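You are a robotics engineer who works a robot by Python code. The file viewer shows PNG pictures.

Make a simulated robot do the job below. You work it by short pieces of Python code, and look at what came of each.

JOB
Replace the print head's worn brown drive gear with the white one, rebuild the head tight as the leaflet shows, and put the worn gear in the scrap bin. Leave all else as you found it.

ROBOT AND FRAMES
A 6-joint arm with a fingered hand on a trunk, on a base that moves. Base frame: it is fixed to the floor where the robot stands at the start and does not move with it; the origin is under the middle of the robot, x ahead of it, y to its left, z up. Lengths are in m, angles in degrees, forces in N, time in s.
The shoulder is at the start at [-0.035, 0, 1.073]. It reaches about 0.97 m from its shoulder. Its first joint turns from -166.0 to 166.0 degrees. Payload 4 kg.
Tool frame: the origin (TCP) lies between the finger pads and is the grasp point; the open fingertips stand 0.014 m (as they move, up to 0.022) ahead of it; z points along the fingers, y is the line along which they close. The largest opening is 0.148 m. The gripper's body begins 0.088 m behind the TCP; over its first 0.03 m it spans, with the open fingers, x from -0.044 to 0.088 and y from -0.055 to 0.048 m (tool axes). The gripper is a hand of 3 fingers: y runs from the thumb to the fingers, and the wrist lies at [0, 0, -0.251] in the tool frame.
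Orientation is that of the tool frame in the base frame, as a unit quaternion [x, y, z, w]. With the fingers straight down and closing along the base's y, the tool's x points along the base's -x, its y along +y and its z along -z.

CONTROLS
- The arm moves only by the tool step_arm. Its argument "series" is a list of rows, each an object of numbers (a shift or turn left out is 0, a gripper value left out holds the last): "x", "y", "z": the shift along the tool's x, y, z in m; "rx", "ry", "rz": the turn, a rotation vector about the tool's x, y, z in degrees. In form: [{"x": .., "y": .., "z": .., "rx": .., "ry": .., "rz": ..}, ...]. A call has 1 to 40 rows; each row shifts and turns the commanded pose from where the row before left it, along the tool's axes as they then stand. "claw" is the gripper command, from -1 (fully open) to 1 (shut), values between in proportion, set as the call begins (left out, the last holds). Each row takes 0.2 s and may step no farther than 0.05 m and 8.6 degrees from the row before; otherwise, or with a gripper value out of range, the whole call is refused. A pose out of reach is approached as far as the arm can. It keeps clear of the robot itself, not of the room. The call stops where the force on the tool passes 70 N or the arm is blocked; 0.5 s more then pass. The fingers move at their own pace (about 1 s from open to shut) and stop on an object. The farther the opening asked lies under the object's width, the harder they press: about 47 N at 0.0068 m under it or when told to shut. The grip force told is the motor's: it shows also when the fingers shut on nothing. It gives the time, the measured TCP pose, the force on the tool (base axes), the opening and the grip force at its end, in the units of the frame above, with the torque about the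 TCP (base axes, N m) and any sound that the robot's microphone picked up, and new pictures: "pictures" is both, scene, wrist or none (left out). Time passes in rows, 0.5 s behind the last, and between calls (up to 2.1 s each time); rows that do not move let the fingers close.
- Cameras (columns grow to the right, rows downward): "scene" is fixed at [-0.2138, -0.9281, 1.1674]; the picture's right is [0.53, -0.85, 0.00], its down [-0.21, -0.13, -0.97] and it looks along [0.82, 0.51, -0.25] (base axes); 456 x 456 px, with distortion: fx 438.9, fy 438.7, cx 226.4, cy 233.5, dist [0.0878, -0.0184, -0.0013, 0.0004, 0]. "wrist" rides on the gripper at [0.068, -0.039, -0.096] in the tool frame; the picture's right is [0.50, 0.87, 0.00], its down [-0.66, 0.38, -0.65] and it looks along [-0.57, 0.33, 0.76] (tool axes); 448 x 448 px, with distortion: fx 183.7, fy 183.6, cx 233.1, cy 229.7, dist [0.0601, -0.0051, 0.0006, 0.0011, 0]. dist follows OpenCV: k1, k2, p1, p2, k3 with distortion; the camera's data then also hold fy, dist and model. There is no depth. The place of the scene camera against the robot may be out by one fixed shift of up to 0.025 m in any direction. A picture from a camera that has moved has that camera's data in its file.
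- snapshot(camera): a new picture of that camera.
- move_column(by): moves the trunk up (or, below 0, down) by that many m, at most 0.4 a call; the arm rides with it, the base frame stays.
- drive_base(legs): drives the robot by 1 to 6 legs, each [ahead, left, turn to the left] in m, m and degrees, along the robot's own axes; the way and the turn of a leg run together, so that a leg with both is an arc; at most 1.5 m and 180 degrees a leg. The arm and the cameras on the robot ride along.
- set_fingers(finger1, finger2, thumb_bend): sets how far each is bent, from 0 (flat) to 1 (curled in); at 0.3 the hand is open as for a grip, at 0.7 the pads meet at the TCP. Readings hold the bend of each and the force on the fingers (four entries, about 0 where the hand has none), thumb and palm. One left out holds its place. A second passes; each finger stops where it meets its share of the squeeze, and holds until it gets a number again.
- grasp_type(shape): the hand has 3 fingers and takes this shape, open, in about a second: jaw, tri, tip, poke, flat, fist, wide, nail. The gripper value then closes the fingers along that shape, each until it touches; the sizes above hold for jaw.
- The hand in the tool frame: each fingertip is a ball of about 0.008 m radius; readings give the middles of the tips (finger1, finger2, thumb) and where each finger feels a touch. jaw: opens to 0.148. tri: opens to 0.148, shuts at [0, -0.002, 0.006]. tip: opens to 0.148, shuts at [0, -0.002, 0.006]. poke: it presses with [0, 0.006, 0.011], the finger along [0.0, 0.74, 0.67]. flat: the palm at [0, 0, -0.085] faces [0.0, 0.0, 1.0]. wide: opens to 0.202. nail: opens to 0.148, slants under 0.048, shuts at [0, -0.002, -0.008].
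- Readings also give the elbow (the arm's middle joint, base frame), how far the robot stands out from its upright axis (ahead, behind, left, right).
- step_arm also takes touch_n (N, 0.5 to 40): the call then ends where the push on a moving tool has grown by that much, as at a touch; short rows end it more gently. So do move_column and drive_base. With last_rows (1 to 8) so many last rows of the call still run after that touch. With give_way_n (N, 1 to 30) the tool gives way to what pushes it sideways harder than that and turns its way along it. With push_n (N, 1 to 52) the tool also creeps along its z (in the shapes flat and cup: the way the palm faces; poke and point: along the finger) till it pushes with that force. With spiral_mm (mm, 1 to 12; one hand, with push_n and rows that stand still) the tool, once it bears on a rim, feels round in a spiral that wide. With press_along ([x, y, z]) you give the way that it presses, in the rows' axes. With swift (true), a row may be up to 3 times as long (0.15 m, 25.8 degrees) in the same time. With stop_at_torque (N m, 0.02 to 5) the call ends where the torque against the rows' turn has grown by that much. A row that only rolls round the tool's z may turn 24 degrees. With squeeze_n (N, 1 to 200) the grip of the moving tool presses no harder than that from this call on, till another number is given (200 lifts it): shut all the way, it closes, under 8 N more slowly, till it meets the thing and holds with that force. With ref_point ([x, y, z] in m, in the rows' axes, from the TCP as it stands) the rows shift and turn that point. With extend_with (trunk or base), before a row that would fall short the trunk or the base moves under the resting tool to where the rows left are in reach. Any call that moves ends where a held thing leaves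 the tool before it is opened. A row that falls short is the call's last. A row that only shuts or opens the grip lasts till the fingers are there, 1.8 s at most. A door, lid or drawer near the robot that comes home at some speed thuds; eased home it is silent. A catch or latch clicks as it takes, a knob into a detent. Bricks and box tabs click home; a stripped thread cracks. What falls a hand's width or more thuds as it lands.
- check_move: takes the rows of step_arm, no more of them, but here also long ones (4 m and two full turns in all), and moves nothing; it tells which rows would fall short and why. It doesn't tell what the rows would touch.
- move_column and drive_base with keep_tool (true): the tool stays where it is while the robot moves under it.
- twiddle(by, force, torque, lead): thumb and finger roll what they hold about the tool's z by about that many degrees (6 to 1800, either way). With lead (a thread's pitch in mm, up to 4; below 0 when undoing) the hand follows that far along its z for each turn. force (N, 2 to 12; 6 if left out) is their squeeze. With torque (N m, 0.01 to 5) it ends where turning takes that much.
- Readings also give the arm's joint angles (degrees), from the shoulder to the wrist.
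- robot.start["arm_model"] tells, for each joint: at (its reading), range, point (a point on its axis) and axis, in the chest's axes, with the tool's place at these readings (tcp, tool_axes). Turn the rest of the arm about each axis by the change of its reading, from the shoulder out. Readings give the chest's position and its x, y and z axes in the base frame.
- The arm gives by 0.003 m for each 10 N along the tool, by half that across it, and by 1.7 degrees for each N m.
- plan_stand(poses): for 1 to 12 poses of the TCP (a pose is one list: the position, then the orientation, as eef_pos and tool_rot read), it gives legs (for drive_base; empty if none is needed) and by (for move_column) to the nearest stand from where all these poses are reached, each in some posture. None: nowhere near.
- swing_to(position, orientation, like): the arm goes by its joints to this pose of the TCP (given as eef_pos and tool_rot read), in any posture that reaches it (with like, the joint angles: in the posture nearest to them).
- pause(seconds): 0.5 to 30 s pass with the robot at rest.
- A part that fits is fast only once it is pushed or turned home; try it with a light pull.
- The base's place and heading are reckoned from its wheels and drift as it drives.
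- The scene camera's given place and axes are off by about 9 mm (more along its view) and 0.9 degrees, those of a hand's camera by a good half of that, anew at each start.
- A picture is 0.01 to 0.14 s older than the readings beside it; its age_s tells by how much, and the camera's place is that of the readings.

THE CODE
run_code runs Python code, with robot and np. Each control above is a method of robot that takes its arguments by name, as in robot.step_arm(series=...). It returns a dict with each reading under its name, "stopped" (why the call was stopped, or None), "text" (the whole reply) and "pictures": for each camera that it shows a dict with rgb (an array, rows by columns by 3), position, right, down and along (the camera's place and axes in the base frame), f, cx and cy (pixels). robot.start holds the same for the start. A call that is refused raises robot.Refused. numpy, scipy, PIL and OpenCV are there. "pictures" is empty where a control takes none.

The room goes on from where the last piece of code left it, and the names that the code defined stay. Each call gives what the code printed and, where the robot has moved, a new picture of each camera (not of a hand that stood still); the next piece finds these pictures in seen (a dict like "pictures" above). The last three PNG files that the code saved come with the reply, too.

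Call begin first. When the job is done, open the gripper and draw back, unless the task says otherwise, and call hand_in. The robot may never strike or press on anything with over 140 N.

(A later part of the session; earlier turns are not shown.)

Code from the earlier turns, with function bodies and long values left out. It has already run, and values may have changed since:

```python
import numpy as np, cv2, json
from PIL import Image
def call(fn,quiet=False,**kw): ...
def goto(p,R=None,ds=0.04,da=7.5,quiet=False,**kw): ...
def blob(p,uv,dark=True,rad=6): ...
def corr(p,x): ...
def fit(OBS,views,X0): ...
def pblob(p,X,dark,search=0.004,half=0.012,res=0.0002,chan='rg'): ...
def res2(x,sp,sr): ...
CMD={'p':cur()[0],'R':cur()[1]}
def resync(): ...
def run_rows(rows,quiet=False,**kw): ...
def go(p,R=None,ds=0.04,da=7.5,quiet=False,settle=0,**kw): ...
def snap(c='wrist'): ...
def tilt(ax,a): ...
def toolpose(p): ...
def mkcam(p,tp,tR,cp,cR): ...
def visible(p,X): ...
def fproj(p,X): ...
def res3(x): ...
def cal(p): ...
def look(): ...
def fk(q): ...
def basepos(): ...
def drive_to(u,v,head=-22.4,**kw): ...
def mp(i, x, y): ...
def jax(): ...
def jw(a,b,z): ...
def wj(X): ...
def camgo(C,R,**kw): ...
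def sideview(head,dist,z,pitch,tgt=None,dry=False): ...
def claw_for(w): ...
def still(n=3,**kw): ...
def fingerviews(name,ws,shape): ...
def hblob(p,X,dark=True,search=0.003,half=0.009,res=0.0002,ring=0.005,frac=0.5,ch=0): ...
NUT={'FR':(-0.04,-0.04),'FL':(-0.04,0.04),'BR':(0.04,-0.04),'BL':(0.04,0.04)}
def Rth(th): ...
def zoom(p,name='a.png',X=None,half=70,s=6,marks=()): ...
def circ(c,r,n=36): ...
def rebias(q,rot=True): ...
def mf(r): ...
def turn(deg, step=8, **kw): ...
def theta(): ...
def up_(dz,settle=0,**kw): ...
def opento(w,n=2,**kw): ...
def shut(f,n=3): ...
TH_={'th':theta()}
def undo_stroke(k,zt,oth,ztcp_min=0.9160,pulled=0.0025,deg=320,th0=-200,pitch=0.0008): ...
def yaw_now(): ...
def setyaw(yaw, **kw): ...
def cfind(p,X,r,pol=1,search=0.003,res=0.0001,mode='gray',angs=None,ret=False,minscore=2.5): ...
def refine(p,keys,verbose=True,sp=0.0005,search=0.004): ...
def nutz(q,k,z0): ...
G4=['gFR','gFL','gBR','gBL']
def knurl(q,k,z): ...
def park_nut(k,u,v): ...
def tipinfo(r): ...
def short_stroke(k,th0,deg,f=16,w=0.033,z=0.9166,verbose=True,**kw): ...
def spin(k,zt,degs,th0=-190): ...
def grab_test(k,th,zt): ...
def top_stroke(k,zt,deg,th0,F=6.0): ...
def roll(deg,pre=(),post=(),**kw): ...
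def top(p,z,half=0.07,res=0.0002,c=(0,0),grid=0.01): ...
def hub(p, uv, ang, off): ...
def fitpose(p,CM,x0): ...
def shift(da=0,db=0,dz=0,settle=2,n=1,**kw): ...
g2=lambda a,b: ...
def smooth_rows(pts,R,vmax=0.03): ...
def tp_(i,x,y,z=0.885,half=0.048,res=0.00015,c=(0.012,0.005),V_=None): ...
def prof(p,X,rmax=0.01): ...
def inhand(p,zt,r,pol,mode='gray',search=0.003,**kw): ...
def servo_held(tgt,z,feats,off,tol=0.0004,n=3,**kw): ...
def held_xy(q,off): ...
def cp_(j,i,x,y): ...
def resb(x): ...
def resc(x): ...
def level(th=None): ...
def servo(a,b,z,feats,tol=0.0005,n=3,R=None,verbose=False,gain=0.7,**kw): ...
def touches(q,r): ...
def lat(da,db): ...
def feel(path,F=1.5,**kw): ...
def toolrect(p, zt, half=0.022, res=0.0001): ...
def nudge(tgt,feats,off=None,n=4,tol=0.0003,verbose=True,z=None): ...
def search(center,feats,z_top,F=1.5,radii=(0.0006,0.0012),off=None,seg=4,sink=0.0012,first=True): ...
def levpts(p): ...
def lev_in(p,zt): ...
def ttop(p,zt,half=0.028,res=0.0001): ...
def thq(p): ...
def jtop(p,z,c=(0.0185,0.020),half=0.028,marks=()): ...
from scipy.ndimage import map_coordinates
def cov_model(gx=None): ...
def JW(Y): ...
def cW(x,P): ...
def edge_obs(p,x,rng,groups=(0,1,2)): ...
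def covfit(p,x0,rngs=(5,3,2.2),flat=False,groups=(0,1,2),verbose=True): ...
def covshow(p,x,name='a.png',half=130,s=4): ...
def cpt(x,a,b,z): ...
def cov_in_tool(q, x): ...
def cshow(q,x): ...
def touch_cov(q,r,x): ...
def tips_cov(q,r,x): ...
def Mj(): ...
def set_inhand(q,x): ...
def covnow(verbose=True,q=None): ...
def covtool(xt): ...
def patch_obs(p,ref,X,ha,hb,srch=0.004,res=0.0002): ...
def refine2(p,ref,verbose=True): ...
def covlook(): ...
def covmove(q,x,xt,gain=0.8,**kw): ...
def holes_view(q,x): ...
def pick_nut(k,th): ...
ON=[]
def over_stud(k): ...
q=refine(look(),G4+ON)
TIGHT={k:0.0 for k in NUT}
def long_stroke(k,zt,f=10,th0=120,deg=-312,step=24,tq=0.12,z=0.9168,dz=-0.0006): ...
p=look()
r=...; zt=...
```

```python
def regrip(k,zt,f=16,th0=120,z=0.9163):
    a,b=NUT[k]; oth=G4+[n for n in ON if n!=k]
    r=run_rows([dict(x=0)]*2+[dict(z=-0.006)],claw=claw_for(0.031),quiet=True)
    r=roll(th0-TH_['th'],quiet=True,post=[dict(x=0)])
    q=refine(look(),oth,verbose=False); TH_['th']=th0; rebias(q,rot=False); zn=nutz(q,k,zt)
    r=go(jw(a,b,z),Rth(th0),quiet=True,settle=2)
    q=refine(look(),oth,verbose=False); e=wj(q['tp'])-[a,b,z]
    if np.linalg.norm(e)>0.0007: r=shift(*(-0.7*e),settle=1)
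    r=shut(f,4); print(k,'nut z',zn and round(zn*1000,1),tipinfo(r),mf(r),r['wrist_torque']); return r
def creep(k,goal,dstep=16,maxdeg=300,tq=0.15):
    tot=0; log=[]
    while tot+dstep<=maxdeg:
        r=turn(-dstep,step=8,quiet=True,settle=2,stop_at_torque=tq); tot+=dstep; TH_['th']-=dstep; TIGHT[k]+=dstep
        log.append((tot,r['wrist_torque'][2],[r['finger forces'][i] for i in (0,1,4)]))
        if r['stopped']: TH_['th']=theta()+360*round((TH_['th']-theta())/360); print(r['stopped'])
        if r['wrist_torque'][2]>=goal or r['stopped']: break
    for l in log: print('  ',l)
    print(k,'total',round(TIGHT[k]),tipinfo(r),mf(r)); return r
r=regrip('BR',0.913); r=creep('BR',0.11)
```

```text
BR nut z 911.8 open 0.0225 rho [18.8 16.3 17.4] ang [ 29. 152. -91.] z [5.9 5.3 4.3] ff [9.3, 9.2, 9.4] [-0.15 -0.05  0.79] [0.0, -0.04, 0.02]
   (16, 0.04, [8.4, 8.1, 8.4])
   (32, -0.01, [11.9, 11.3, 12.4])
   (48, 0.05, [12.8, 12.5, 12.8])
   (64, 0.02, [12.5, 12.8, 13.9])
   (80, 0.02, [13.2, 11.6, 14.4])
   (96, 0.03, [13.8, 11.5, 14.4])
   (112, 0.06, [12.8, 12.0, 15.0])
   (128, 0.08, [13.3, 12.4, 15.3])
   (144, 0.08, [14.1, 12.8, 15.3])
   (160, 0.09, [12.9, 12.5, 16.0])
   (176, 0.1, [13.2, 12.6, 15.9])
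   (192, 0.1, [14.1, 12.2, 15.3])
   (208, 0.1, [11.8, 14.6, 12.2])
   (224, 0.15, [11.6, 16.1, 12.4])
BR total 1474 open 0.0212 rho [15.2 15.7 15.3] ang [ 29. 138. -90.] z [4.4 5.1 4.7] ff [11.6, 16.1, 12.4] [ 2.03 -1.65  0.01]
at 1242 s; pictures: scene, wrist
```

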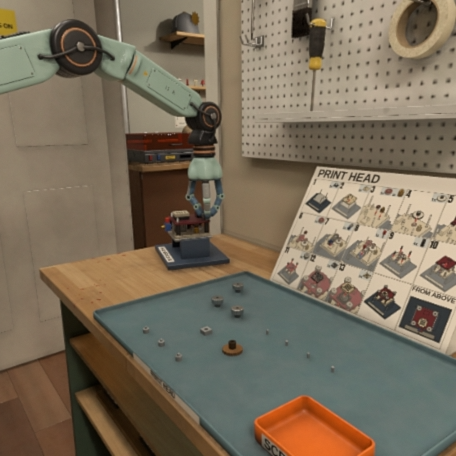

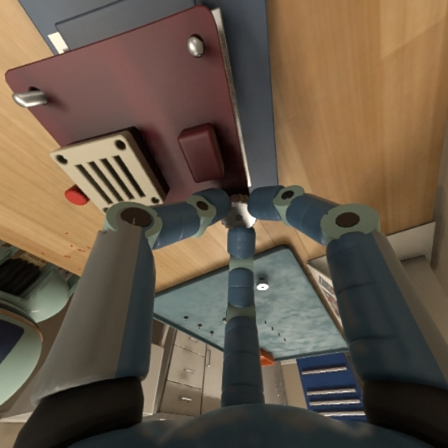

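```python
def release_up():
    r=run_rows([dict(x=0)]*3+[dict(z=-0.004)]*3+[dict(z=-0.012)],claw=claw_for(0.033),quiet=True); return r
release_up(); ON.append('BR')
r=roll(-13-TH_['th'],quiet=True,post=[dict(x=0)]); q=refine(look(),G4); print(nutz(q,'BR',0.913)); rebias(q,rot=False)
o=pick_nut('FL',-13)
```

```text
refine [('gFR', 10.6, 0.9), ('gBR', 8.3, 0.1), ('gBL', 9.7, 0.8)] tcp(jig,mm) [ 39.71 -39.38 940.15] shift [ 0.5 -0.2  0.2] tilt [ 0.27 -0.32]
0.9137862923605458
nut at [ -10.3 -431.6  803.5] 7.9 was [ -10.2 -430.5  803.5]
servo err mm [-0.18 -0.43 -0.05] tilt [ 0.16 -0.09] nf 1 
(array([0.0001, 0.0004, 0.0008]), 7.7)
open 0.0208 rho [19.2 18.7 17.4] ang [ 30. 148. -90.] z [6.1 5.9 6.3] ff [2.8, 3.7, 3.6] [0.   0.   0.29]
open 0.0207 rho [19.2 18.7 17.4] ang [ 30. 148. -90.] z [6.1 5.9 6.3] ff [2.7, 3.6, 3.5] [0.     0.0009 0.0008] 7.9
at 1258 s; pictures: scene, wrist, a.png
```

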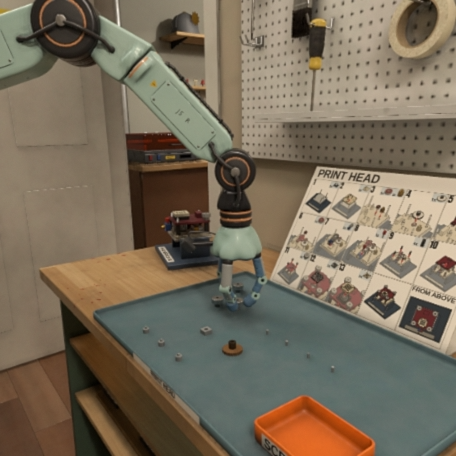

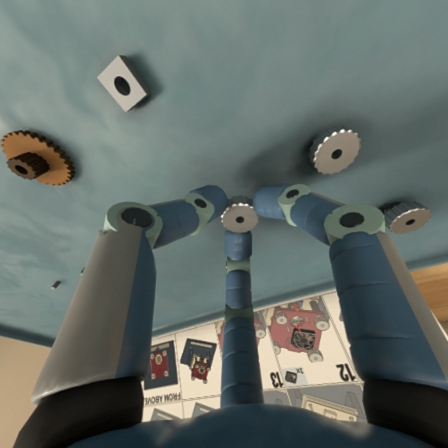

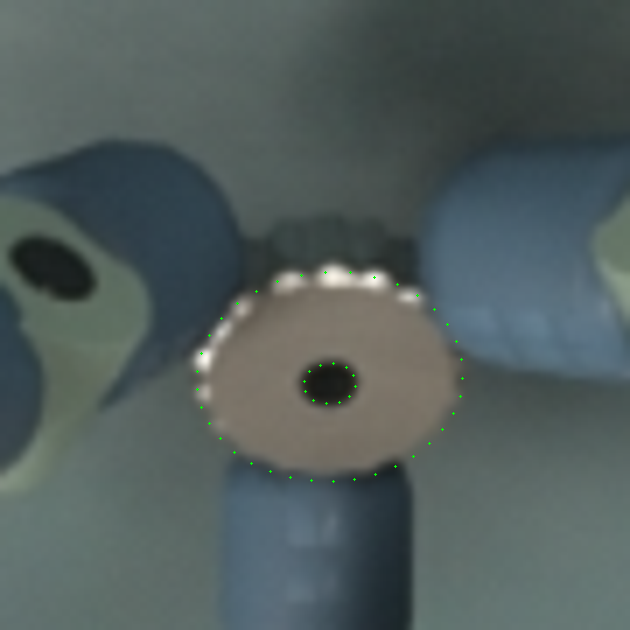

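```python
o=over_stud('FL')
r=run_rows([dict(z=0.001)]*15+[dict(x=0)],touch_n=1.5,quiet=True); print(r['stopped'],mf(r),tipinfo(r))
q=refine(look(),G4+ON); print(inhand(q,0.0008,0.0024,1),nutz(q,'FL',q['tp'][2]-0.0008),touches(q,r))
zoom(q,'b.png',half=45,s=7); None
```

```text
open 0.0212 rho [17.5 18.7 17.4] ang [ 31. 152. -90.] z [5.3 5.6 6.3] ff [2.3, 3.5, 3.9] [-0.0002  0.0007  0.0008] 6.2
refine [('gBR', 8.3, 0.0), ('gBL', 7.8, 0.3), ('BR', 5.9, 0.4)] tcp(jig,mm) [-38.98  41.61 936.9 ] shift [-0.6 -0.6 -0.1] tilt [ 0.1  -0.09]
refine [('gBR', 7.8, 0.2), ('gBL', 7.6, 0.2), ('BR', 5.3, 0.5)] tcp(jig,mm) [-40.71  39.99 937.43] shift [ 0.2 -0.6  0.3] tilt [ 0.12 -0.1 ]
servo err mm [-0.12  0.4  -0.57] tilt [ 0.12 -0.1 ] nf 3 
servo err mm [-0.61 -0.24 -0.11] tilt [ 0.13 -0.04] nf 3 
  err [0.65 0.23] z 929.4 nf 3
  err [0.55 0.33] z 929.3 nf 3
  err [-0.22 -0.43] z 930.0 nf 3
stopped in row 14: the force on the tool changed by as much as was asked; the commanded pose now lies on the row's line, as far along as the tool got [ 0.81 -0.5   0.4 ] open 0.0204 rho [17.2 17.4 16.9] ang [ 32. 153. -89.] z [5.2 6.3 5.6] ff [2.1, 2.6, 3.0]
refine [('gBR', 8.1, 0.2), ('gBL', 6.7, 0.2), ('BR', 5.3, 0.3)] tcp(jig,mm) [-40.19  39.22 916.99] shift [-0.6 -0.   0.2] tilt [ 0.18 -0.14]
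(array([0.0005, 0.0006, 0.0008]), 5.7) 0.9159370812649641 [array([-44. ,  51.3, 911.9]), array([-28.7,  35.5, 911.9]), array([-47.3,  30.1, 910.8])]
at 1272 s; pictures: scene, wrist, a.png, b.png
```

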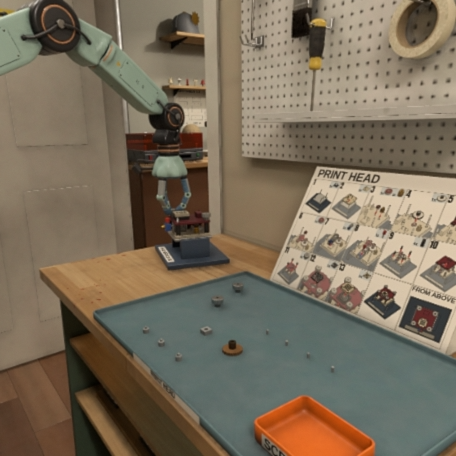

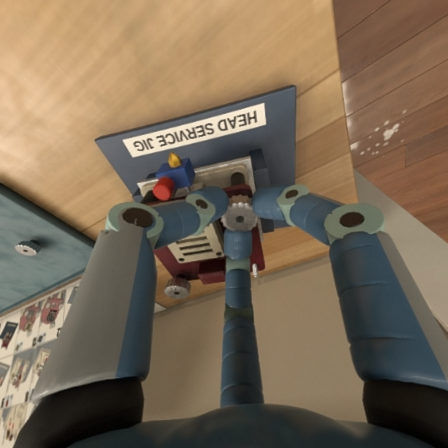

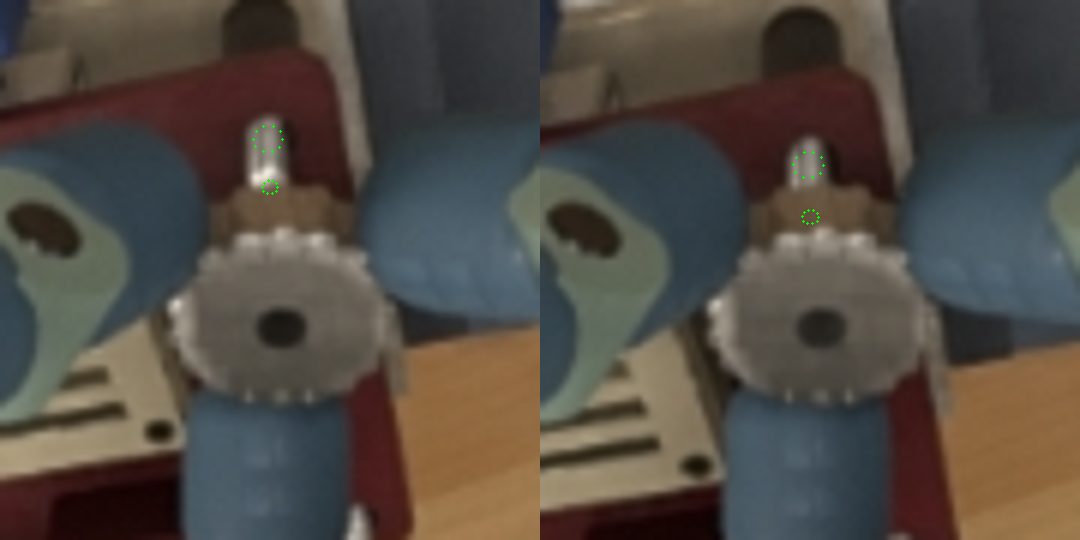

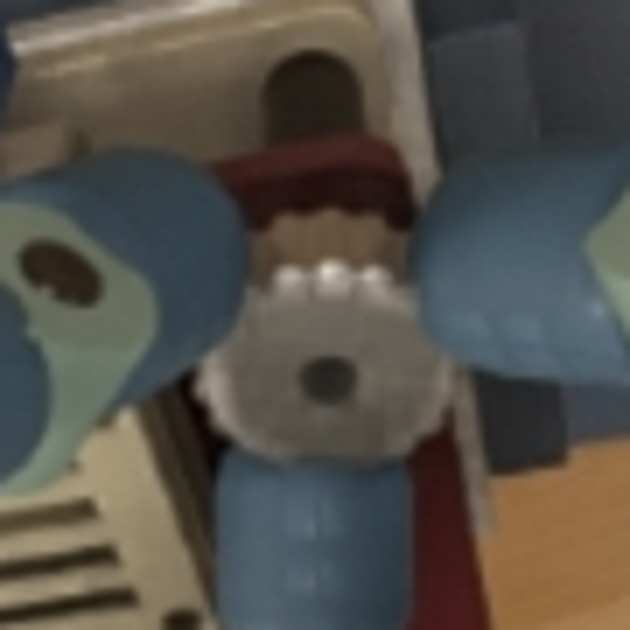

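```python
k='FL'; oth=G4+ON; TURNED={n:0 for n in NUT}
r=turn(-12,dz=-0.0003,quiet=True,settle=1); TURNED[k]=-12; print(mf(r),r['wrist_torque'])
r=run_rows([dict(x=0)]*2+[dict(z=-0.011)],claw=claw_for(0.033),quiet=True); r=go(CMD['p'],Rth(-1),da=8.4,quiet=True); TH_['th']=-1
for i in range(3): short_stroke(k,-1,-24,f=8,z=0.917,dz=-0.0005)
q=refine(look(),oth); print(nutz(q,k,0.916)); zoom(q,'a.png',half=45,s=7); None
```

```text
[-0.09  0.58  0.2 ] [0.01, 0.0, 0.02]
FL -36 | pre open 0.0344 rho [24.4 25.3 25.1] ang [ 30. 148. -90.] z [5.4 5.9 6.4] ff [0.0, 0.0, 0.0] [-0.06  0.08  0.2 ] 
    T 0.06 F [-2.6, -1.0, 0.7] open 0.0211 rho [18.2 16.6 17.7] ang [ 29. 148. -92.] z [5.  5.1 5.8] ff [6.0, 6.1, 8.9] None
FL -60 | pre open 0.0330 rho [23.4 24.1 23.2] ang [ 28. 149. -90.] z [5.3 6.4 5.7] ff [0.1, 0.0, 0.0] [ 0.3  -0.66  0.  ] 
    T 0.0 F [-0.9, 0.0, -0.1] open 0.0200 rho [17.8 17.2 18. ] ang [ 29. 149. -91.] z [4.7 5.2 6.3] ff [4.6, 4.9, 6.4] None
FL -84 | pre open 0.0321 rho [25.2 24.  24.7] ang [ 30. 149. -90.] z [6.5 6.6 5.8] ff [0.0, 0.1, 0.0] [-0.7   0.06  0.5 ] 
    T 0.01 F [-0.1, 1.3, 0.0] open 0.0206 rho [15.7 18.2 18.6] ang [ 31. 150. -90.] z [6.  4.9 6.1] ff [6.6, 7.2, 8.0] None
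refine [('gBR', 8.0, 0.1), ('gBL', 7.7, 0.1), ('BR', 5.6, 0.3)] tcp(jig,mm) [-39.93  41.13 927.52] shift [-0.6 -0.4  0.4] tilt [ 0.01 -0.14]
0.915697083591685
at 1291 s; pictures: scene, wrist, a.png
```

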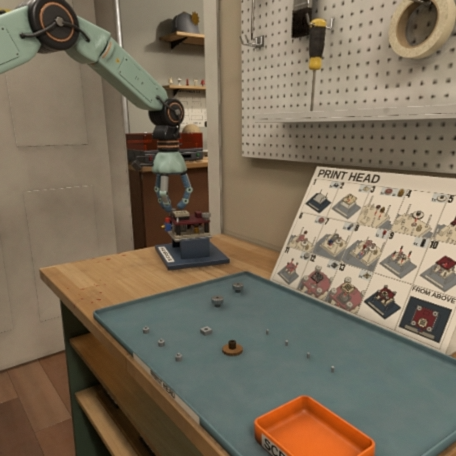

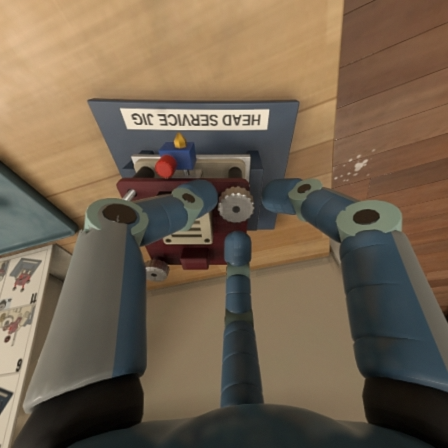

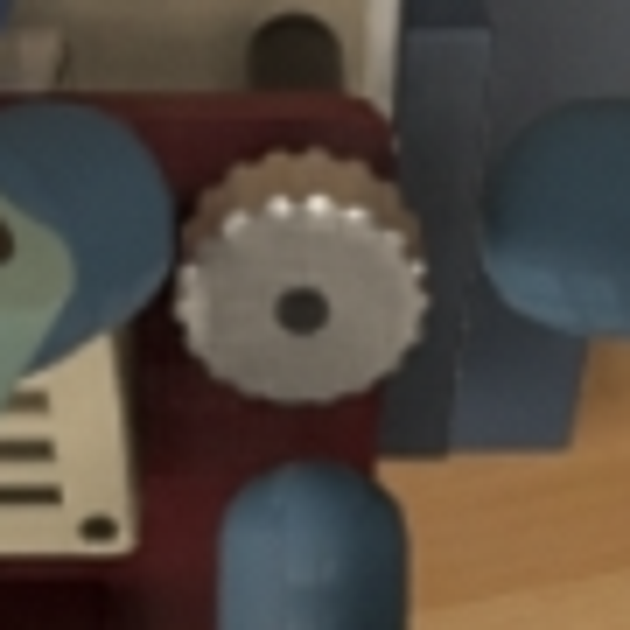

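```python
q,z=spin('FL',0.9158,[-312,-312],th0=120)
zoom(q,'a.png',half=45,s=7); None
```

```text
servo err mm [-0.2   0.63 -0.69] tilt [-0.06  0.19] nf 4 
z 0.9149580025495463
FL -396 press [-0.25  0.34  4.76] end [-0.24 -2.22  3.88] [0.01, 0.02, -0.01] [0.3, 4.9, 0.1, 0.0, 0.1, 0.0] cmd z 0.9268 None
FL -708 press [-1.34  0.14  4.87] end [-0.75 -2.38  4.49] [0.0, 0.06, 0.03] [0.2, 5.0, 0.0, 0.0, 0.1, 0.1] cmd z 0.9266 None
refine [('gFR', 8.6, 0.3), ('gFL', 7.1, 0.0), ('gBR', 7.5, 0.2), ('gBL', 9.5, 0.0)] tcp(jig,mm) [-39.65  39.33 935.39] shift [-0.3  0.  -0.1] tilt [-0.09  0.08]
z after 0.9145041396994067
at 1314 s; pictures: scene, wrist, a.png
```

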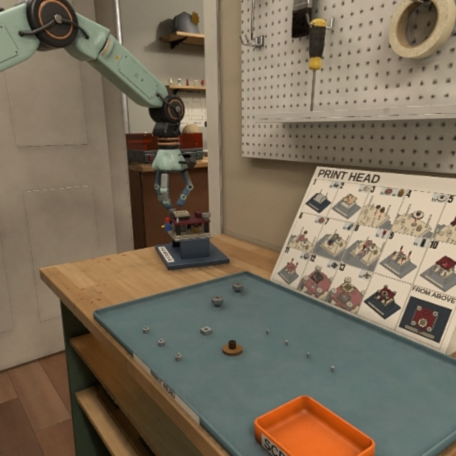

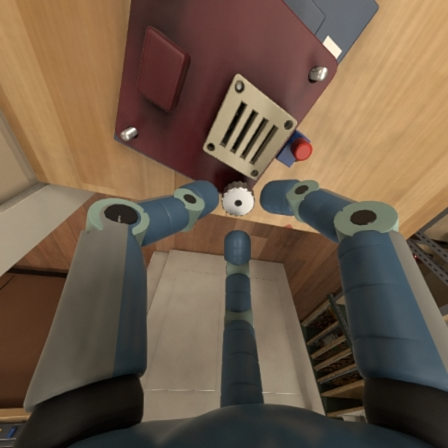

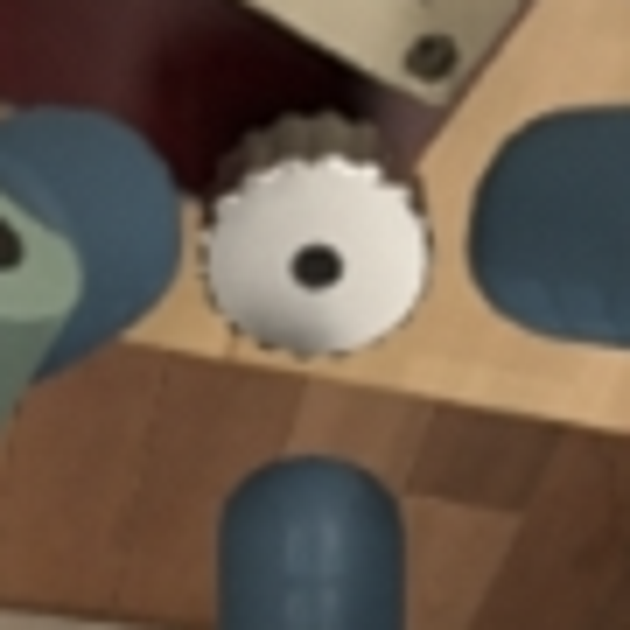

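```python
r=opento(0.009,3); print(tipinfo(r))
top_stroke('FL',0.9146,-312,120,F=7); top_stroke('FL',0.914,-312,120,F=7)
r=go(jw(*NUT['FL'],0.934),CMD['R'],claw=claw_for(0.032),settle=3,quiet=True)
q=refine(look(),oth); print(nutz(q,'FL',0.9135)); rebias(q,rot=False)
zoom(q,'a.png',half=45,s=7); None
```

```text
open 0.0085 rho [10.  8. 11.] ang [ 25. 153. -92.] z [3.7 4.  5.1] ff [0.0, 0.0, 0.0]
FL -1020 press [ 0.01 -0.41  6.66] end [ 0.26 -1.7   7.03] [-0.01, 0.04, 0.04] [2.8, 3.8, 0.0, 0.0, 0.0, 0.0] cmd z 0.9265 None
FL -1332 press [-1.01  0.09  5.98] end [1.55 0.1  6.81] [-0.05, 0.04, -0.01] [5.4, 2.5, 0.0, 0.0, 0.1, 0.1] cmd z 0.9259 None
refine [('gFR', 8.1, 0.3), ('gFL', 8.0, 0.1), ('gBR', 7.3, 0.3), ('gBL', 9.2, 0.1)] tcp(jig,mm) [-40.07  40.74 932.7 ] shift [-0.2 -0.5 -0.6] tilt [-0.27  0.1 ]
0.9131176638950497
at 1333 s; pictures: scene, wrist, a.png
```

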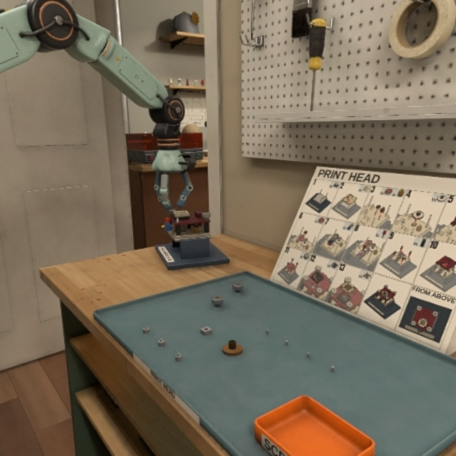

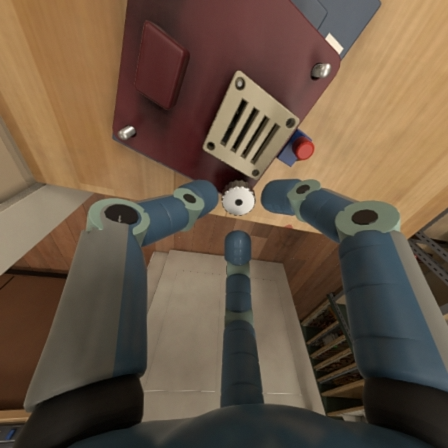

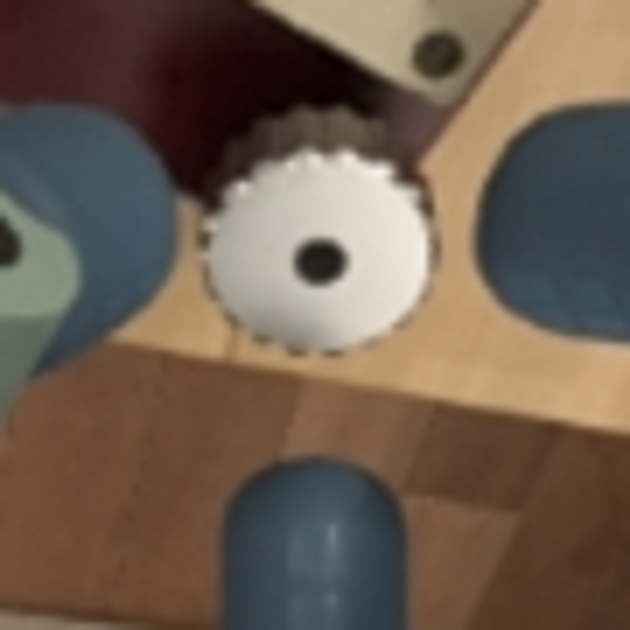

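```python
r=opento(0.009,3); top_stroke('FL',0.9135,-240,120,F=7)
r=go(jw(*NUT['FL'],0.934),CMD['R'],claw=claw_for(0.033),settle=1,quiet=True)
r=roll(-1-TH_['th'],quiet=True,post=[dict(x=0)]); q=servo(*NUT['FL'],0.928,oth,n=2); print(nutz(q,'FL',0.9131))
def sstroke(k,th0,f=16,z=0.9166,deg=-24,tq=0.26):
    a,b=NUT[k]; oth=G4+[n for n in ON if n!=k]
    q=refine(look(),oth,verbose=False); rebias(q,rot=False)
    r=go(jw(a,b,z),CMD['R'],quiet=True,settle=1); f0=mf(r); ff0=[r['finger forces'][i] for i in (0,1,4)]
    r=shut(f,4); p0=look(); T0=r['wrist_torque'][2]
    r=turn(deg,step=6,quiet=True,settle=3,stop_at_torque=tq); TH_['th']=th0+deg; p1=look(); T=r['wrist_torque'][2]
    print(k,'pre',f0,ff0,'T0',T0,'T',T,mf(r),tipinfo(r),r['stopped'])
    r=run_rows([dict(x=0)]*2+[dict(z=-0.011)],claw=claw_for(0.033),quiet=True); r=go(CMD['p'],Rth(th0),da=8.4,quiet=True,settle=1); TH_['th']=th0
    return T,p0,p1
SS=[]
for i in range(4):
    T,p0,p1=sstroke('FL',-1); SS.append((p0,p1))
    if T>=0.13: break
Image.fromarray(np.vstack([np.hstack([toolrect(s[j],0.0035,half=0.016,res=0.0001) for s in SS]) for j in (0,1)])).save('a.png')
```

```text
FL -1572 press [-0.45  0.8   5.65] end [1.61 0.09 3.38] [-0.02, 0.02, 0.02] [0.7, 4.2, 0.1, 0.0, 0.0, 0.1] cmd z 0.9248 None
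servo err mm [-0.64 -0.23  1.07] tilt [-0.04  0.11] nf 3 
0.9132473525654292
FL pre [0.06 0.7  0.6 ] [0.0, 0.0, 0.0] T0 -0.02 T 0.04 [0.71 2.51 0.19] open 0.0197 rho [16.4 17.4 17.3] ang [ 31. 149. -92.] z [5.4 5.8 6.2] ff [13.9, 16.2, 16.0] None
FL pre [-0.27  0.17  0.  ] [0.0, 0.0, 0.0] T0 0.0 T 0.03 [0.02 0.06 0.3 ] open 0.0198 rho [17.9 17.6 16.4] ang [ 26. 148. -87.] z [5.6 5.7 5.5] ff [11.3, 11.3, 9.8] None
FL pre [0.52 0.31 0.9 ] [0.1, 0.0, 0.0] T0 0.04 T 0.04 [ 2.65 -1.25 -0.89] open 0.0216 rho [16.9 16.8 17.2] ang [ 27. 147. -88.] z [5.1 4.5 5.1] ff [13.5, 13.7, 13.8] None
FL pre [0.15 0.13 0.1 ] [0.0, 0.0, 0.0] T0 0.0 T 0.06 [ 0.37 -2.15 -0.31] open 0.0206 rho [16.7 17.3 17.6] ang [ 28. 148. -90.] z [5.9 5.8 6.4] ff [13.7, 14.9, 15.7] None
at 1374 s; pictures: scene, wrist, a.png
```

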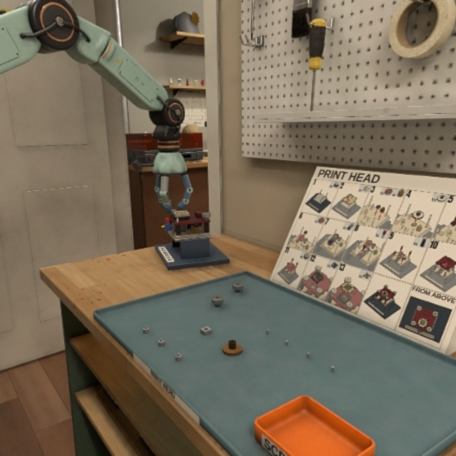

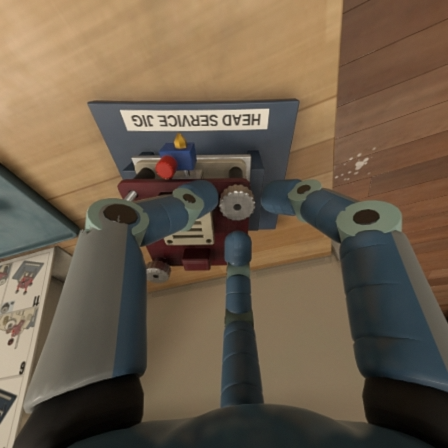

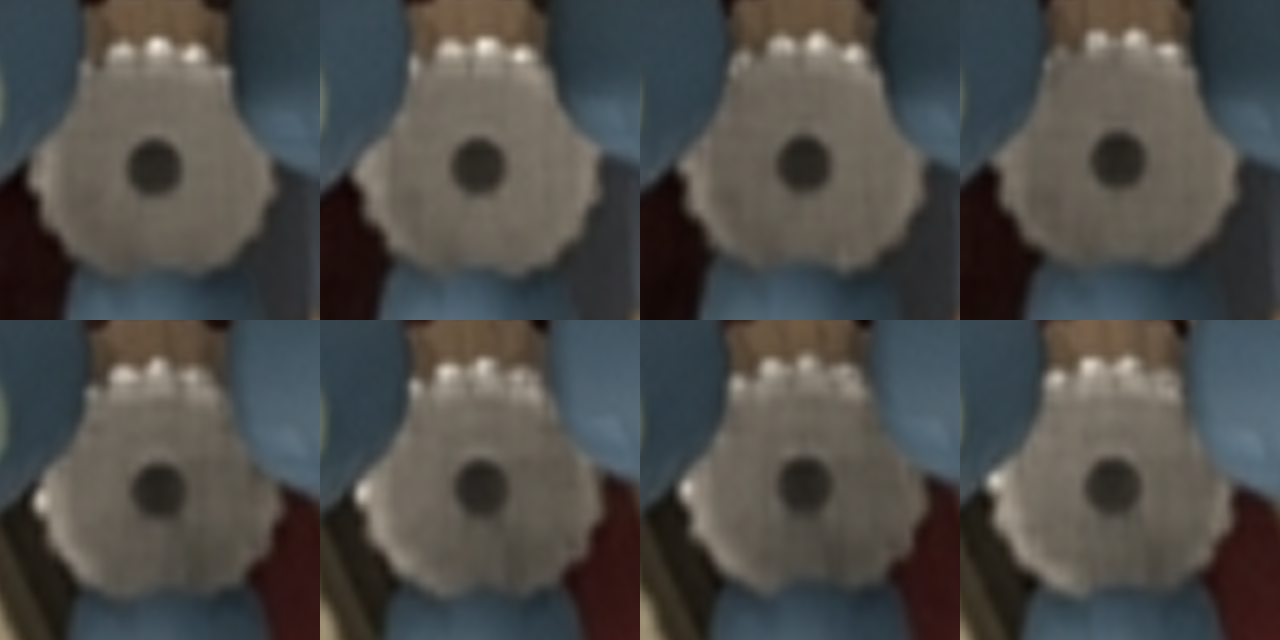

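```python
def phase(p,zt=0.0033):
    o,sc=inhand(p,zt,0.0026,1,search=0.004)
    if o is None: return None
    t=np.radians(np.arange(-27,27,0.5)); base=np.radians(-30)  # toward the camera, tool frame
    v=0
    for rad in (0.0112,0.0117,0.0122):
        P=np.stack([o[0]+rad*np.cos(base+t),o[1]+rad*np.sin(base+t),0*t+zt],1); uv=fproj(p,p['tp']+p['tR'].apply(P))
        g=map_coordinates(p['rgb'].astype(float).mean(2),[uv[:,1],uv[:,0]],order=3); v=v+g
    v=v-np.polyval(np.polyfit(t,v,2),t); c=(v*np.exp(1j*20*t)).sum(); return float(np.degrees(np.angle(c))/20)
def slip(p0,p1):
    a,b=phase(p0),phase(p1)
    return None if a is None or b is None else round((a-b+5)%18-5,1)
print([(round(phase(a),1),round(phase(b),1),slip(a,b)) for a,b in SS])
SS=[]
for i in range(6):
    T,p0,p1=sstroke('FL',-1); SS.append((p0,p1)); print('   phase',round(phase(p0),1),round(phase(p1),1),'slip',slip(p0,p1))
    if T>=0.13: break
Image.fromarray(np.vstack([np.hstack([toolrect(s[j],0.0035,half=0.016,res=0.00014) for s in SS]) for j in (0,1)])).save('a.png')
```

```text
[(1.3, -0.1, 1.4), (3.7, 1.3, 2.5), (6.4, 1.5, 4.8), (7.3, 7.0, 0.3)]
FL pre [ 0.18  0.41 -0.5 ] [0.1, 0.0, 0.0] T0 0.0 T 0.08 [ 1.85 -2.5  -0.1 ] open 0.0214 rho [17.3 15.3 18.2] ang [ 31. 143. -89.] z [5.  5.3 5. ] ff [13.7, 12.6, 15.4] None
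   phase -6.5 6.1 slip 5.4
FL pre [ 0.54  0.45 -0.4 ] [0.0, 0.1, 0.1] T0 -0.05 T 0.08 [-0.13  0.09  0.14] open 0.0208 rho [17.  18.  17.1] ang [ 25. 149. -91.] z [5.8 4.7 4.9] ff [12.3, 13.9, 14.3] None
   phase -7.5 4.8 slip 5.7
FL pre [-0.36 -0.04 -0.8 ] [0.1, 0.0, 0.0] T0 0.0 T 0.05 [-0.94 -0.88 -0.06] open 0.0213 rho [17.2 16.5 18.5] ang [ 29. 147. -89.] z [5.9 4.1 5.7] ff [14.5, 11.3, 15.7] None
   phase -8.4 1.7 slip 7.9
FL pre [-0.06  0.08 -0.6 ] [0.0, 0.1, 0.0] T0 0.01 T 0.12 [-0.78  0.56 -0.06] open 0.0207 rho [15.8 16.8 18.1] ang [ 32. 146. -88.] z [6.5 4.8 5.6] ff [14.2, 15.1, 13.9] None
   phase 5.2 -0.4 slip 5.7
FL pre [ 0.97 -0.23 -0.5 ] [0.0, 0.0, 0.1] T0 0.03 T 0.14 [-0.64 -0.76 -0.47] open 0.0214 rho [18.3 16.8 17.1] ang [ 30. 148. -90.] z [5.5 5.3 5.3] ff [13.8, 12.1, 14.7] None
   phase 2.4 -3.0 slip 5.4
at 1408 s; pictures: scene, wrist, a.png
```

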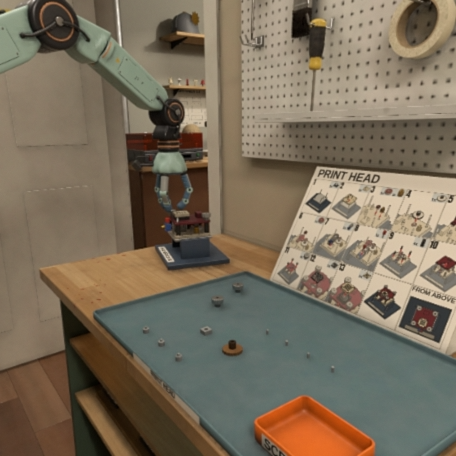

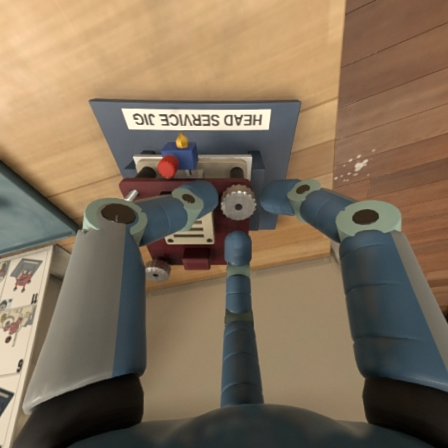

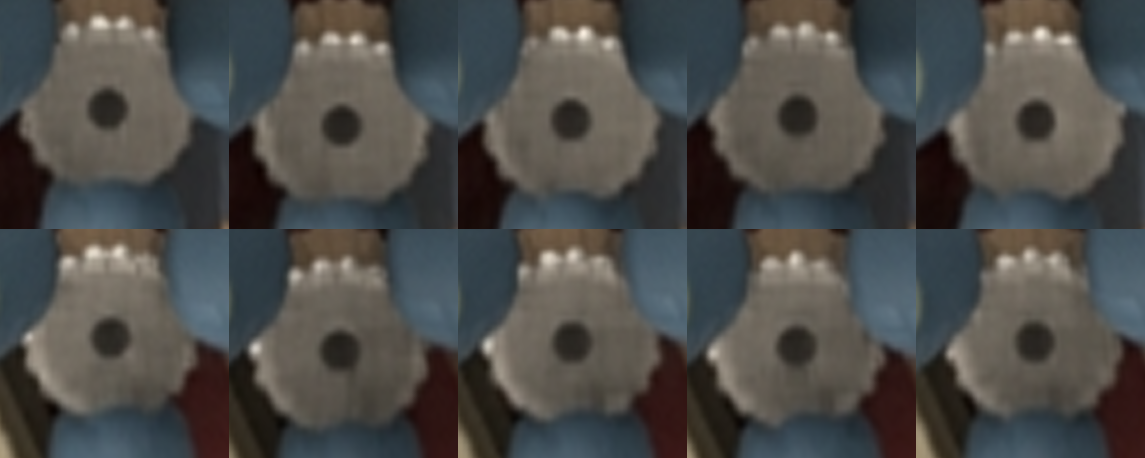

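```python
ON.append('FL'); q=refine(look(),G4+['BR']); rebias(q,rot=False)
o=pick_nut('BL',-20)
assert o is not None
o=over_stud('BL')
r=run_rows([dict(z=0.001)]*15+[dict(x=0)],touch_n=1.5,quiet=True); print(r['stopped'],mf(r),tipinfo(r))
q=refine(look(),G4+ON); print(inhand(q,0.0008,0.0024,1),nutz(q,'BL',q['tp'][2]-0.0008),touches(q,r))
zoom(q,'b.png',half=45,s=7); None
```

```text
refine [('gBR', 8.3, 0.1), ('gBL', 7.6, 0.0), ('BR', 5.9, 0.2)] tcp(jig,mm) [-39.67  39.35 927.35] shift [ 0.2 -1.   0.2] tilt [-0.1  -0.04]
nut at [ -31.8 -369.   803.5] 8.2 was [ -32.1 -369.4  803.5]
servo err mm [ 0.23 -0.23  0.02] tilt [-0.03 -0.08] nf 1 
(array([ 0.0004, -0.    ,  0.0008]), 8.2)
open 0.0208 rho [18.6 18.7 18.8] ang [ 28. 151. -90.] z [6.1 5.7 5.9] ff [3.3, 2.5, 3.0] [ 0.27 -0.05  0.25]
open 0.0207 rho [18.6 18.7 18.8] ang [ 28. 151. -90.] z [6.1 5.7 5.9] ff [3.2, 2.5, 3.0] [ 0.0005 -0.0003  0.0008] 8.0
open 0.0226 rho [17.8 18.6 18.1] ang [ 30. 152. -92.] z [5.7 4.7 4.7] ff [4.2, 3.2, 3.8] [-0.0003  0.0004  0.0008] 6.2
refine [('gFR', 10.0, 0.3), ('gBR', 9.4, 0.1), ('gBL', 9.7, 0.3), ('FL', 11.3, 0.4)] tcp(jig,mm) [ 37.92  39.   938.61] shift [-0.1 -0.   0.5] tilt [-0.09 -0.06]
refine [('gFR', 10.3, 0.3), ('gBR', 9.9, 0.1), ('gBL', 9.6, 0.2), ('FL', 11.9, 0.5)] tcp(jig,mm) [ 38.52  39.41 938.83] shift [0.6 0.1 0.8] tilt [-0.02 -0.09]
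servo err mm [-0.98 -0.6   0.83] tilt [-0.02 -0.09] nf 4 
servo err mm [ 0.73 -0.15  0.04] tilt [-0.03 -0.11] nf 4 
  err [-0.73  0.16] z 929.5 nf 4
  err [ 0.35 -0.23] z 929.1 nf 4
  err [ 0.26 -0.04] z 928.9 nf 4
stopped in row 13: the force on the tool changed by as much as was asked; the commanded pose now lies on the row's line, as far along as the tool got [ 1.06 -0.02  1.  ] open 0.0208 rho [16.6 17.6 18.1] ang [ 33. 148. -89.] z [6.2 5.9 5.6] ff [2.4, 2.1, 2.3]
refine [('gFR', 10.8, 0.7), ('gBR', 9.5, 0.1), ('gBL', 9.3, 0.3), ('FL', 11.4, 0.9)] tcp(jig,mm) [ 39.78  39.74 917.64] shift [-0.7 -1.4  0.3] tilt [-0.09 -0.02]
(array([-0.0001, -0.0002,  0.0008]), 4.9) 0.9166492595108238 [array([ 37.3,  52.1, 911.2]), array([ 51.4,  35.4, 911.6]), array([ 29.9,  31.8, 912.6])]
at 1432 s; pictures: scene, wrist, a.png, b.png
```

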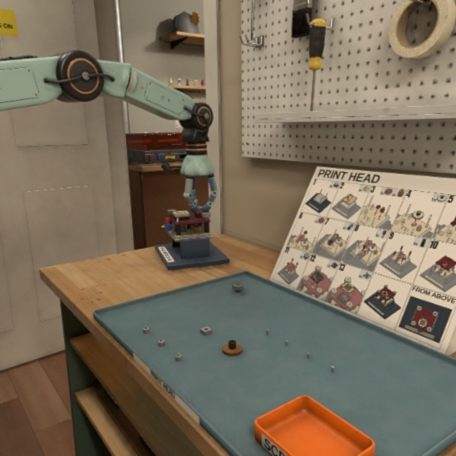

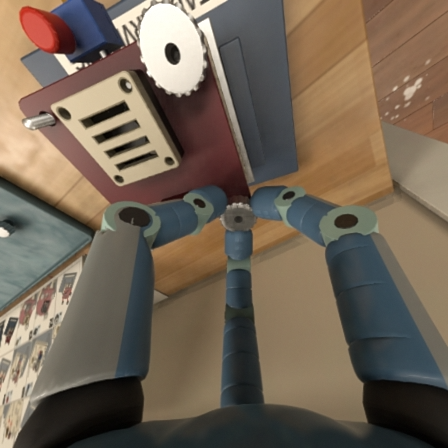

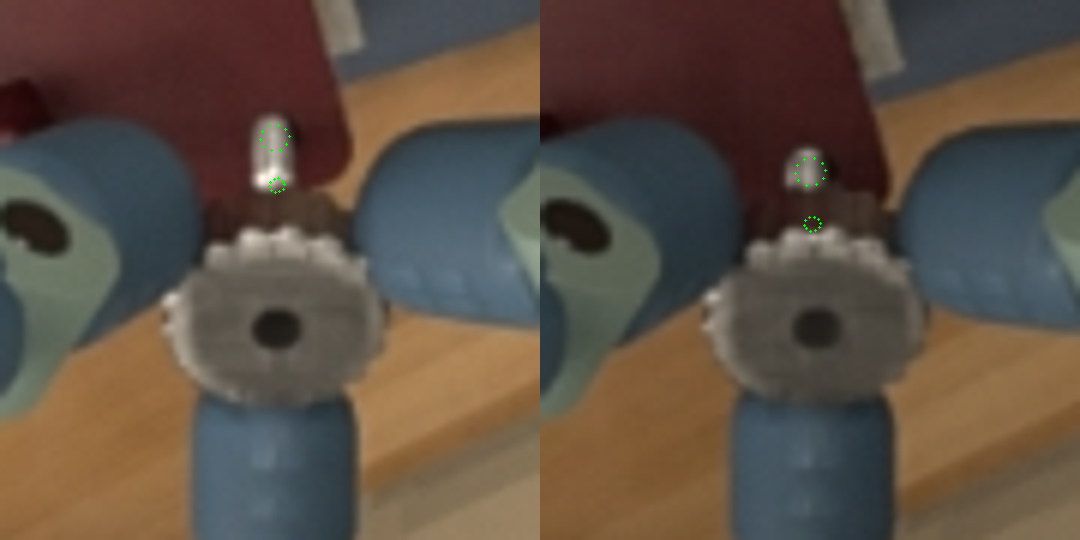

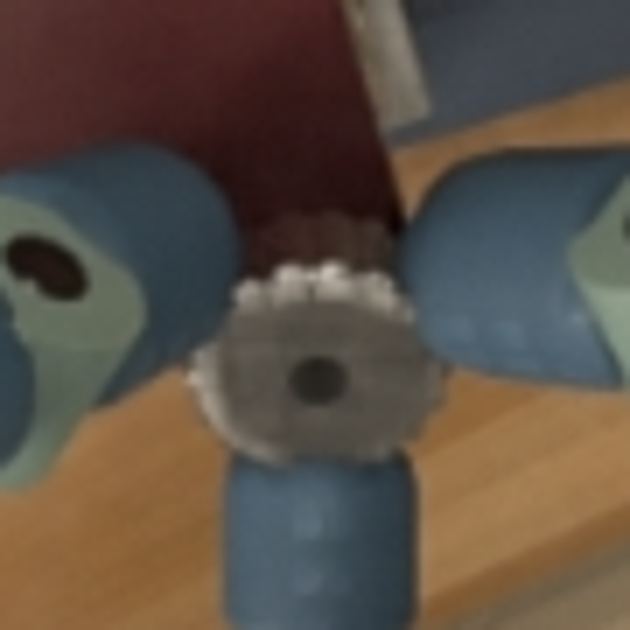

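```python
zt=0.916
for i in range(4):
    r=long_stroke('BL',zt); zt-=0.0007
    if r['stopped']: break
```

```text
BL nut z before 916.8 nf 4 e [-0.7 -0.5 -0.2] | open 0.0188 rho [15.3 15.6 17. ] ang [ 30. 151. -92.] z [4.9 6.4 4.8] ff [7.1, 7.8, 6.7] [-0.59 -0.1   0.87] 
   turned 312.4 total 312 T [-0.02, 0.01, 0.03] [-0.83 -2.98  0.35] open 0.0161 rho [13.3 16.  15.5] ang [ 32. 150. -91.] z [5.3 4.5 4.9] ff [7.6, 9.1, 7.2] None
BL nut z before 915.3 nf 4 e [-0.1 -0.1  0.4] | open 0.0191 rho [16.3 15.6 16.4] ang [ 30. 151. -92.] z [4.7 5.3 5. ] ff [8.3, 8.3, 7.3] [-0.16  0.4   1.19] 
   turned 311.9 total 624 T [-0.01, 0.01, 0.02] [ 0.13  0.15 -0.01] open 0.0199 rho [15.1 14.4 14.9] ang [ 27. 153. -89.] z [5.4 5.1 4.3] ff [7.2, 7.5, 4.9] None
BL nut z before 914.5 nf 4 e [0.  0.6 0.4] | open 0.0231 rho [16.6 16.9 18.2] ang [ 32. 149. -90.] z [5.3 5.9 5.1] ff [6.1, 5.7, 4.6] [-0.42  0.05  0.63] 
   turned 312.1 total 936 T [-0.04, 0.01, 0.04] [ 0.97 -2.54  0.03] open 0.0223 rho [15.3 15.1 16.2] ang [ 26. 147. -92.] z [4.7 4.9 4.1] ff [7.4, 7.8, 6.7] None
BL nut z before 914.0 nf 4 e [ 0.2 -0.1  0.1] | open 0.0165 rho [17.  15.7 14.9] ang [ 29. 151. -93.] z [5.2 6.1 5.9] ff [8.7, 8.8, 8.7] [0.16 0.54 0.86] 
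   turned 312.5 total 1249 T [-0.01, -0.04, 0.01] [0.23 1.86 0.29] open 0.0165 rho [14.5 14.9 13.6] ang [ 29. 152. -90.] z [5.5 5.  5.2] ff [8.0, 8.7, 7.8] None
at 1474 s; pictures: scene, wrist
```

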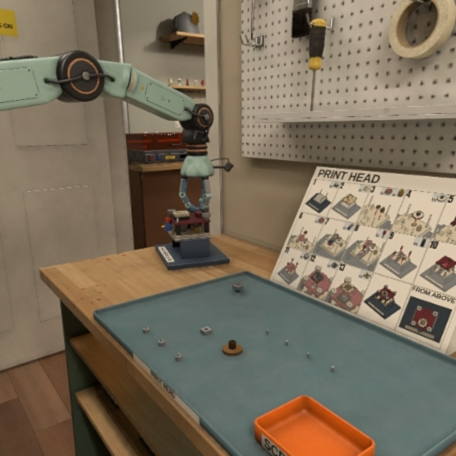

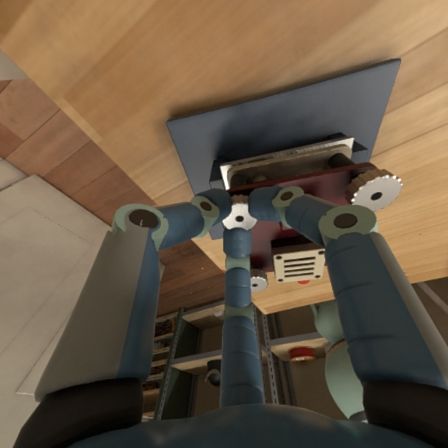

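```python
r=regrip('BL',0.9135); r=creep('BL',0.12,maxdeg=304)
```

```text
BL nut z 913.8 open 0.0174 rho [15.9 14.8 16. ] ang [ 29. 145. -90.] z [5.  6.1 4.7] ff [13.7, 14.0, 13.3] [-0.47  0.65  0.96] [0.01, 0.0, 0.04]
   (16, 0.0, [9.8, 11.4, 9.6])
   (32, 0.05, [12.8, 14.8, 13.5])
   (48, 0.05, [13.2, 15.5, 14.5])
   (64, 0.03, [12.5, 15.5, 15.0])
   (80, 0.0, [12.4, 16.3, 14.7])
   (96, -0.01, [13.8, 12.9, 14.5])
   (112, -0.01, [16.0, 11.8, 16.3])
   (128, 0.01, [12.3, 6.8, 11.9])
   (144, 0.05, [16.0, 10.4, 16.8])
   (160, 0.1, [15.2, 10.5, 17.5])
   (176, 0.09, [15.6, 10.2, 17.9])
   (192, 0.08, [15.7, 10.4, 18.0])
   (208, 0.13, [15.7, 10.4, 17.8])
BL total 1457 open 0.0180 rho [16.3 14.1 16.9] ang [ 25. 147. -89.] z [5.3 5.7 4.7] ff [15.7, 10.4, 17.8] [-2.68 -3.53 -0.38]
at 1497 s; pictures: scene, wrist
```

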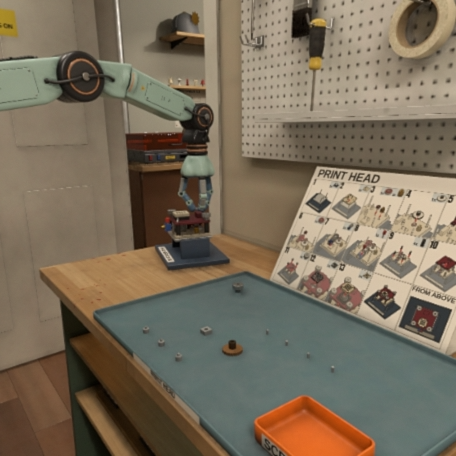

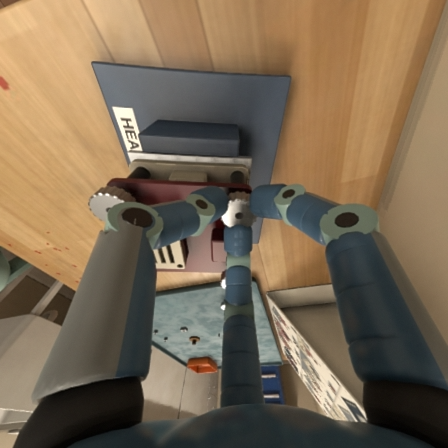

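```python
release_up(); ON.append('BL')
r=roll(13-TH_['th'],quiet=True,post=[dict(x=0)]); q=refine(look(),G4+['FL']); print(nutz(q,'BL',0.913)); rebias(q,rot=False)
o=pick_nut('FR',13)
assert o is not None
o=over_stud('FR')
r=run_rows([dict(z=0.001)]*15+[dict(x=0)],touch_n=1.5,quiet=True); print(r['stopped'],mf(r),tipinfo(r))
q=refine(look(),G4+ON); print(inhand(q,0.0008,0.0024,1),nutz(q,'FR',q['tp'][2]-0.0008),touches(q,r))
zoom(q,'b.png',half=45,s=7); None
```

```text
refine [('gFL', 9.8, 0.1), ('gBR', 9.1, 0.4), ('gBL', 10.7, 0.2)] tcp(jig,mm) [ 40.29  39.28 940.35] shift [-0.8 -0.6  0.6] tilt [0.08 0.15]
0.9123700173983657
nut at [  33.6 -310.7  803.5] 6.6 was [  33.7 -310.2  803.5]
servo err mm [ 0.25 -0.22 -0.14] tilt [0.04 0.1 ] nf 1 
(array([0.0002, 0.0002, 0.0008]), 7.1)
open 0.0196 rho [17.1 17.9 18.6] ang [ 32. 151. -90.] z [5.7 6.3 5.8] ff [5.1, 5.1, 4.9] [-0.16  0.11  0.28]
open 0.0196 rho [17.1 17.9 18.6] ang [ 32. 151. -90.] z [5.7 6.3 5.8] ff [5.0, 5.3, 4.9] [-0.     -0.0004  0.0008] 7.0
open 0.0204 rho [17.1 17.5 18.6] ang [ 32. 154. -90.] z [5.7 5.7 5.8] ff [4.5, 5.8, 5.2] [-0.0002 -0.0008  0.0008] 6.2
refine [('gBR', 6.2, 0.2), ('gBL', 7.3, 0.3), ('BR', 5.3, 0.7), ('BL', 5.7, 0.2)] tcp(jig,mm) [-39.68 -39.16 939.61] shift [ 0.1 -0.4 -0.3] tilt [0.04 0.15]
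refine [('gBR', 6.4, 0.3), ('gBL', 7.5, 0.2), ('BR', 5.1, 0.5), ('BL', 5.8, 0.5)] tcp(jig,mm) [-39.24 -38.77 937.83] shift [-0.3  0.2 -0.2] tilt [0.11 0.09]
servo err mm [ 0.76  0.43 -0.17] tilt [0.11 0.09] nf 4 
servo err mm [ 0.31 -0.58  0.81] tilt [0.09 0.14] nf 4 
  err [-0.31  0.57] z 930.3 nf 4
  err [-0.95 -0.72] z 929.7 nf 4
  err [0.67 0.15] z 929.8 nf 4
stopped in row 13: the force on the tool changed by as much as was asked; the commanded pose now lies on the row's line, as far along as the tool got [ 1.22  0.11 -1.3 ] open 0.0182 rho [14.7 16.3 17.2] ang [ 26. 149. -90.] z [4.8 5.8 4.4] ff [1.6, 3.0, 2.8]
refine [('gFR', 5.2, 0.1), ('gBR', 5.9, 0.8), ('gBL', 7.4, 0.3), ('BR', 5.1, 0.7), ('BL', 5.5, 0.2)] tcp(jig,mm) [-40.96 -39.42 917.71] shift [-1.1 -0.3 -0.1] tilt [0.11 0.17]
(array([-0.0003, -0.0011,  0.0008]), 6.0) 0.9154624953221467 [array([-47.6, -32.3, 912.3]), array([-29. , -37.8, 911.5]), array([-44.4, -52. , 913.1])]
at 1523 s; pictures: scene, wrist, a.png, b.png
```

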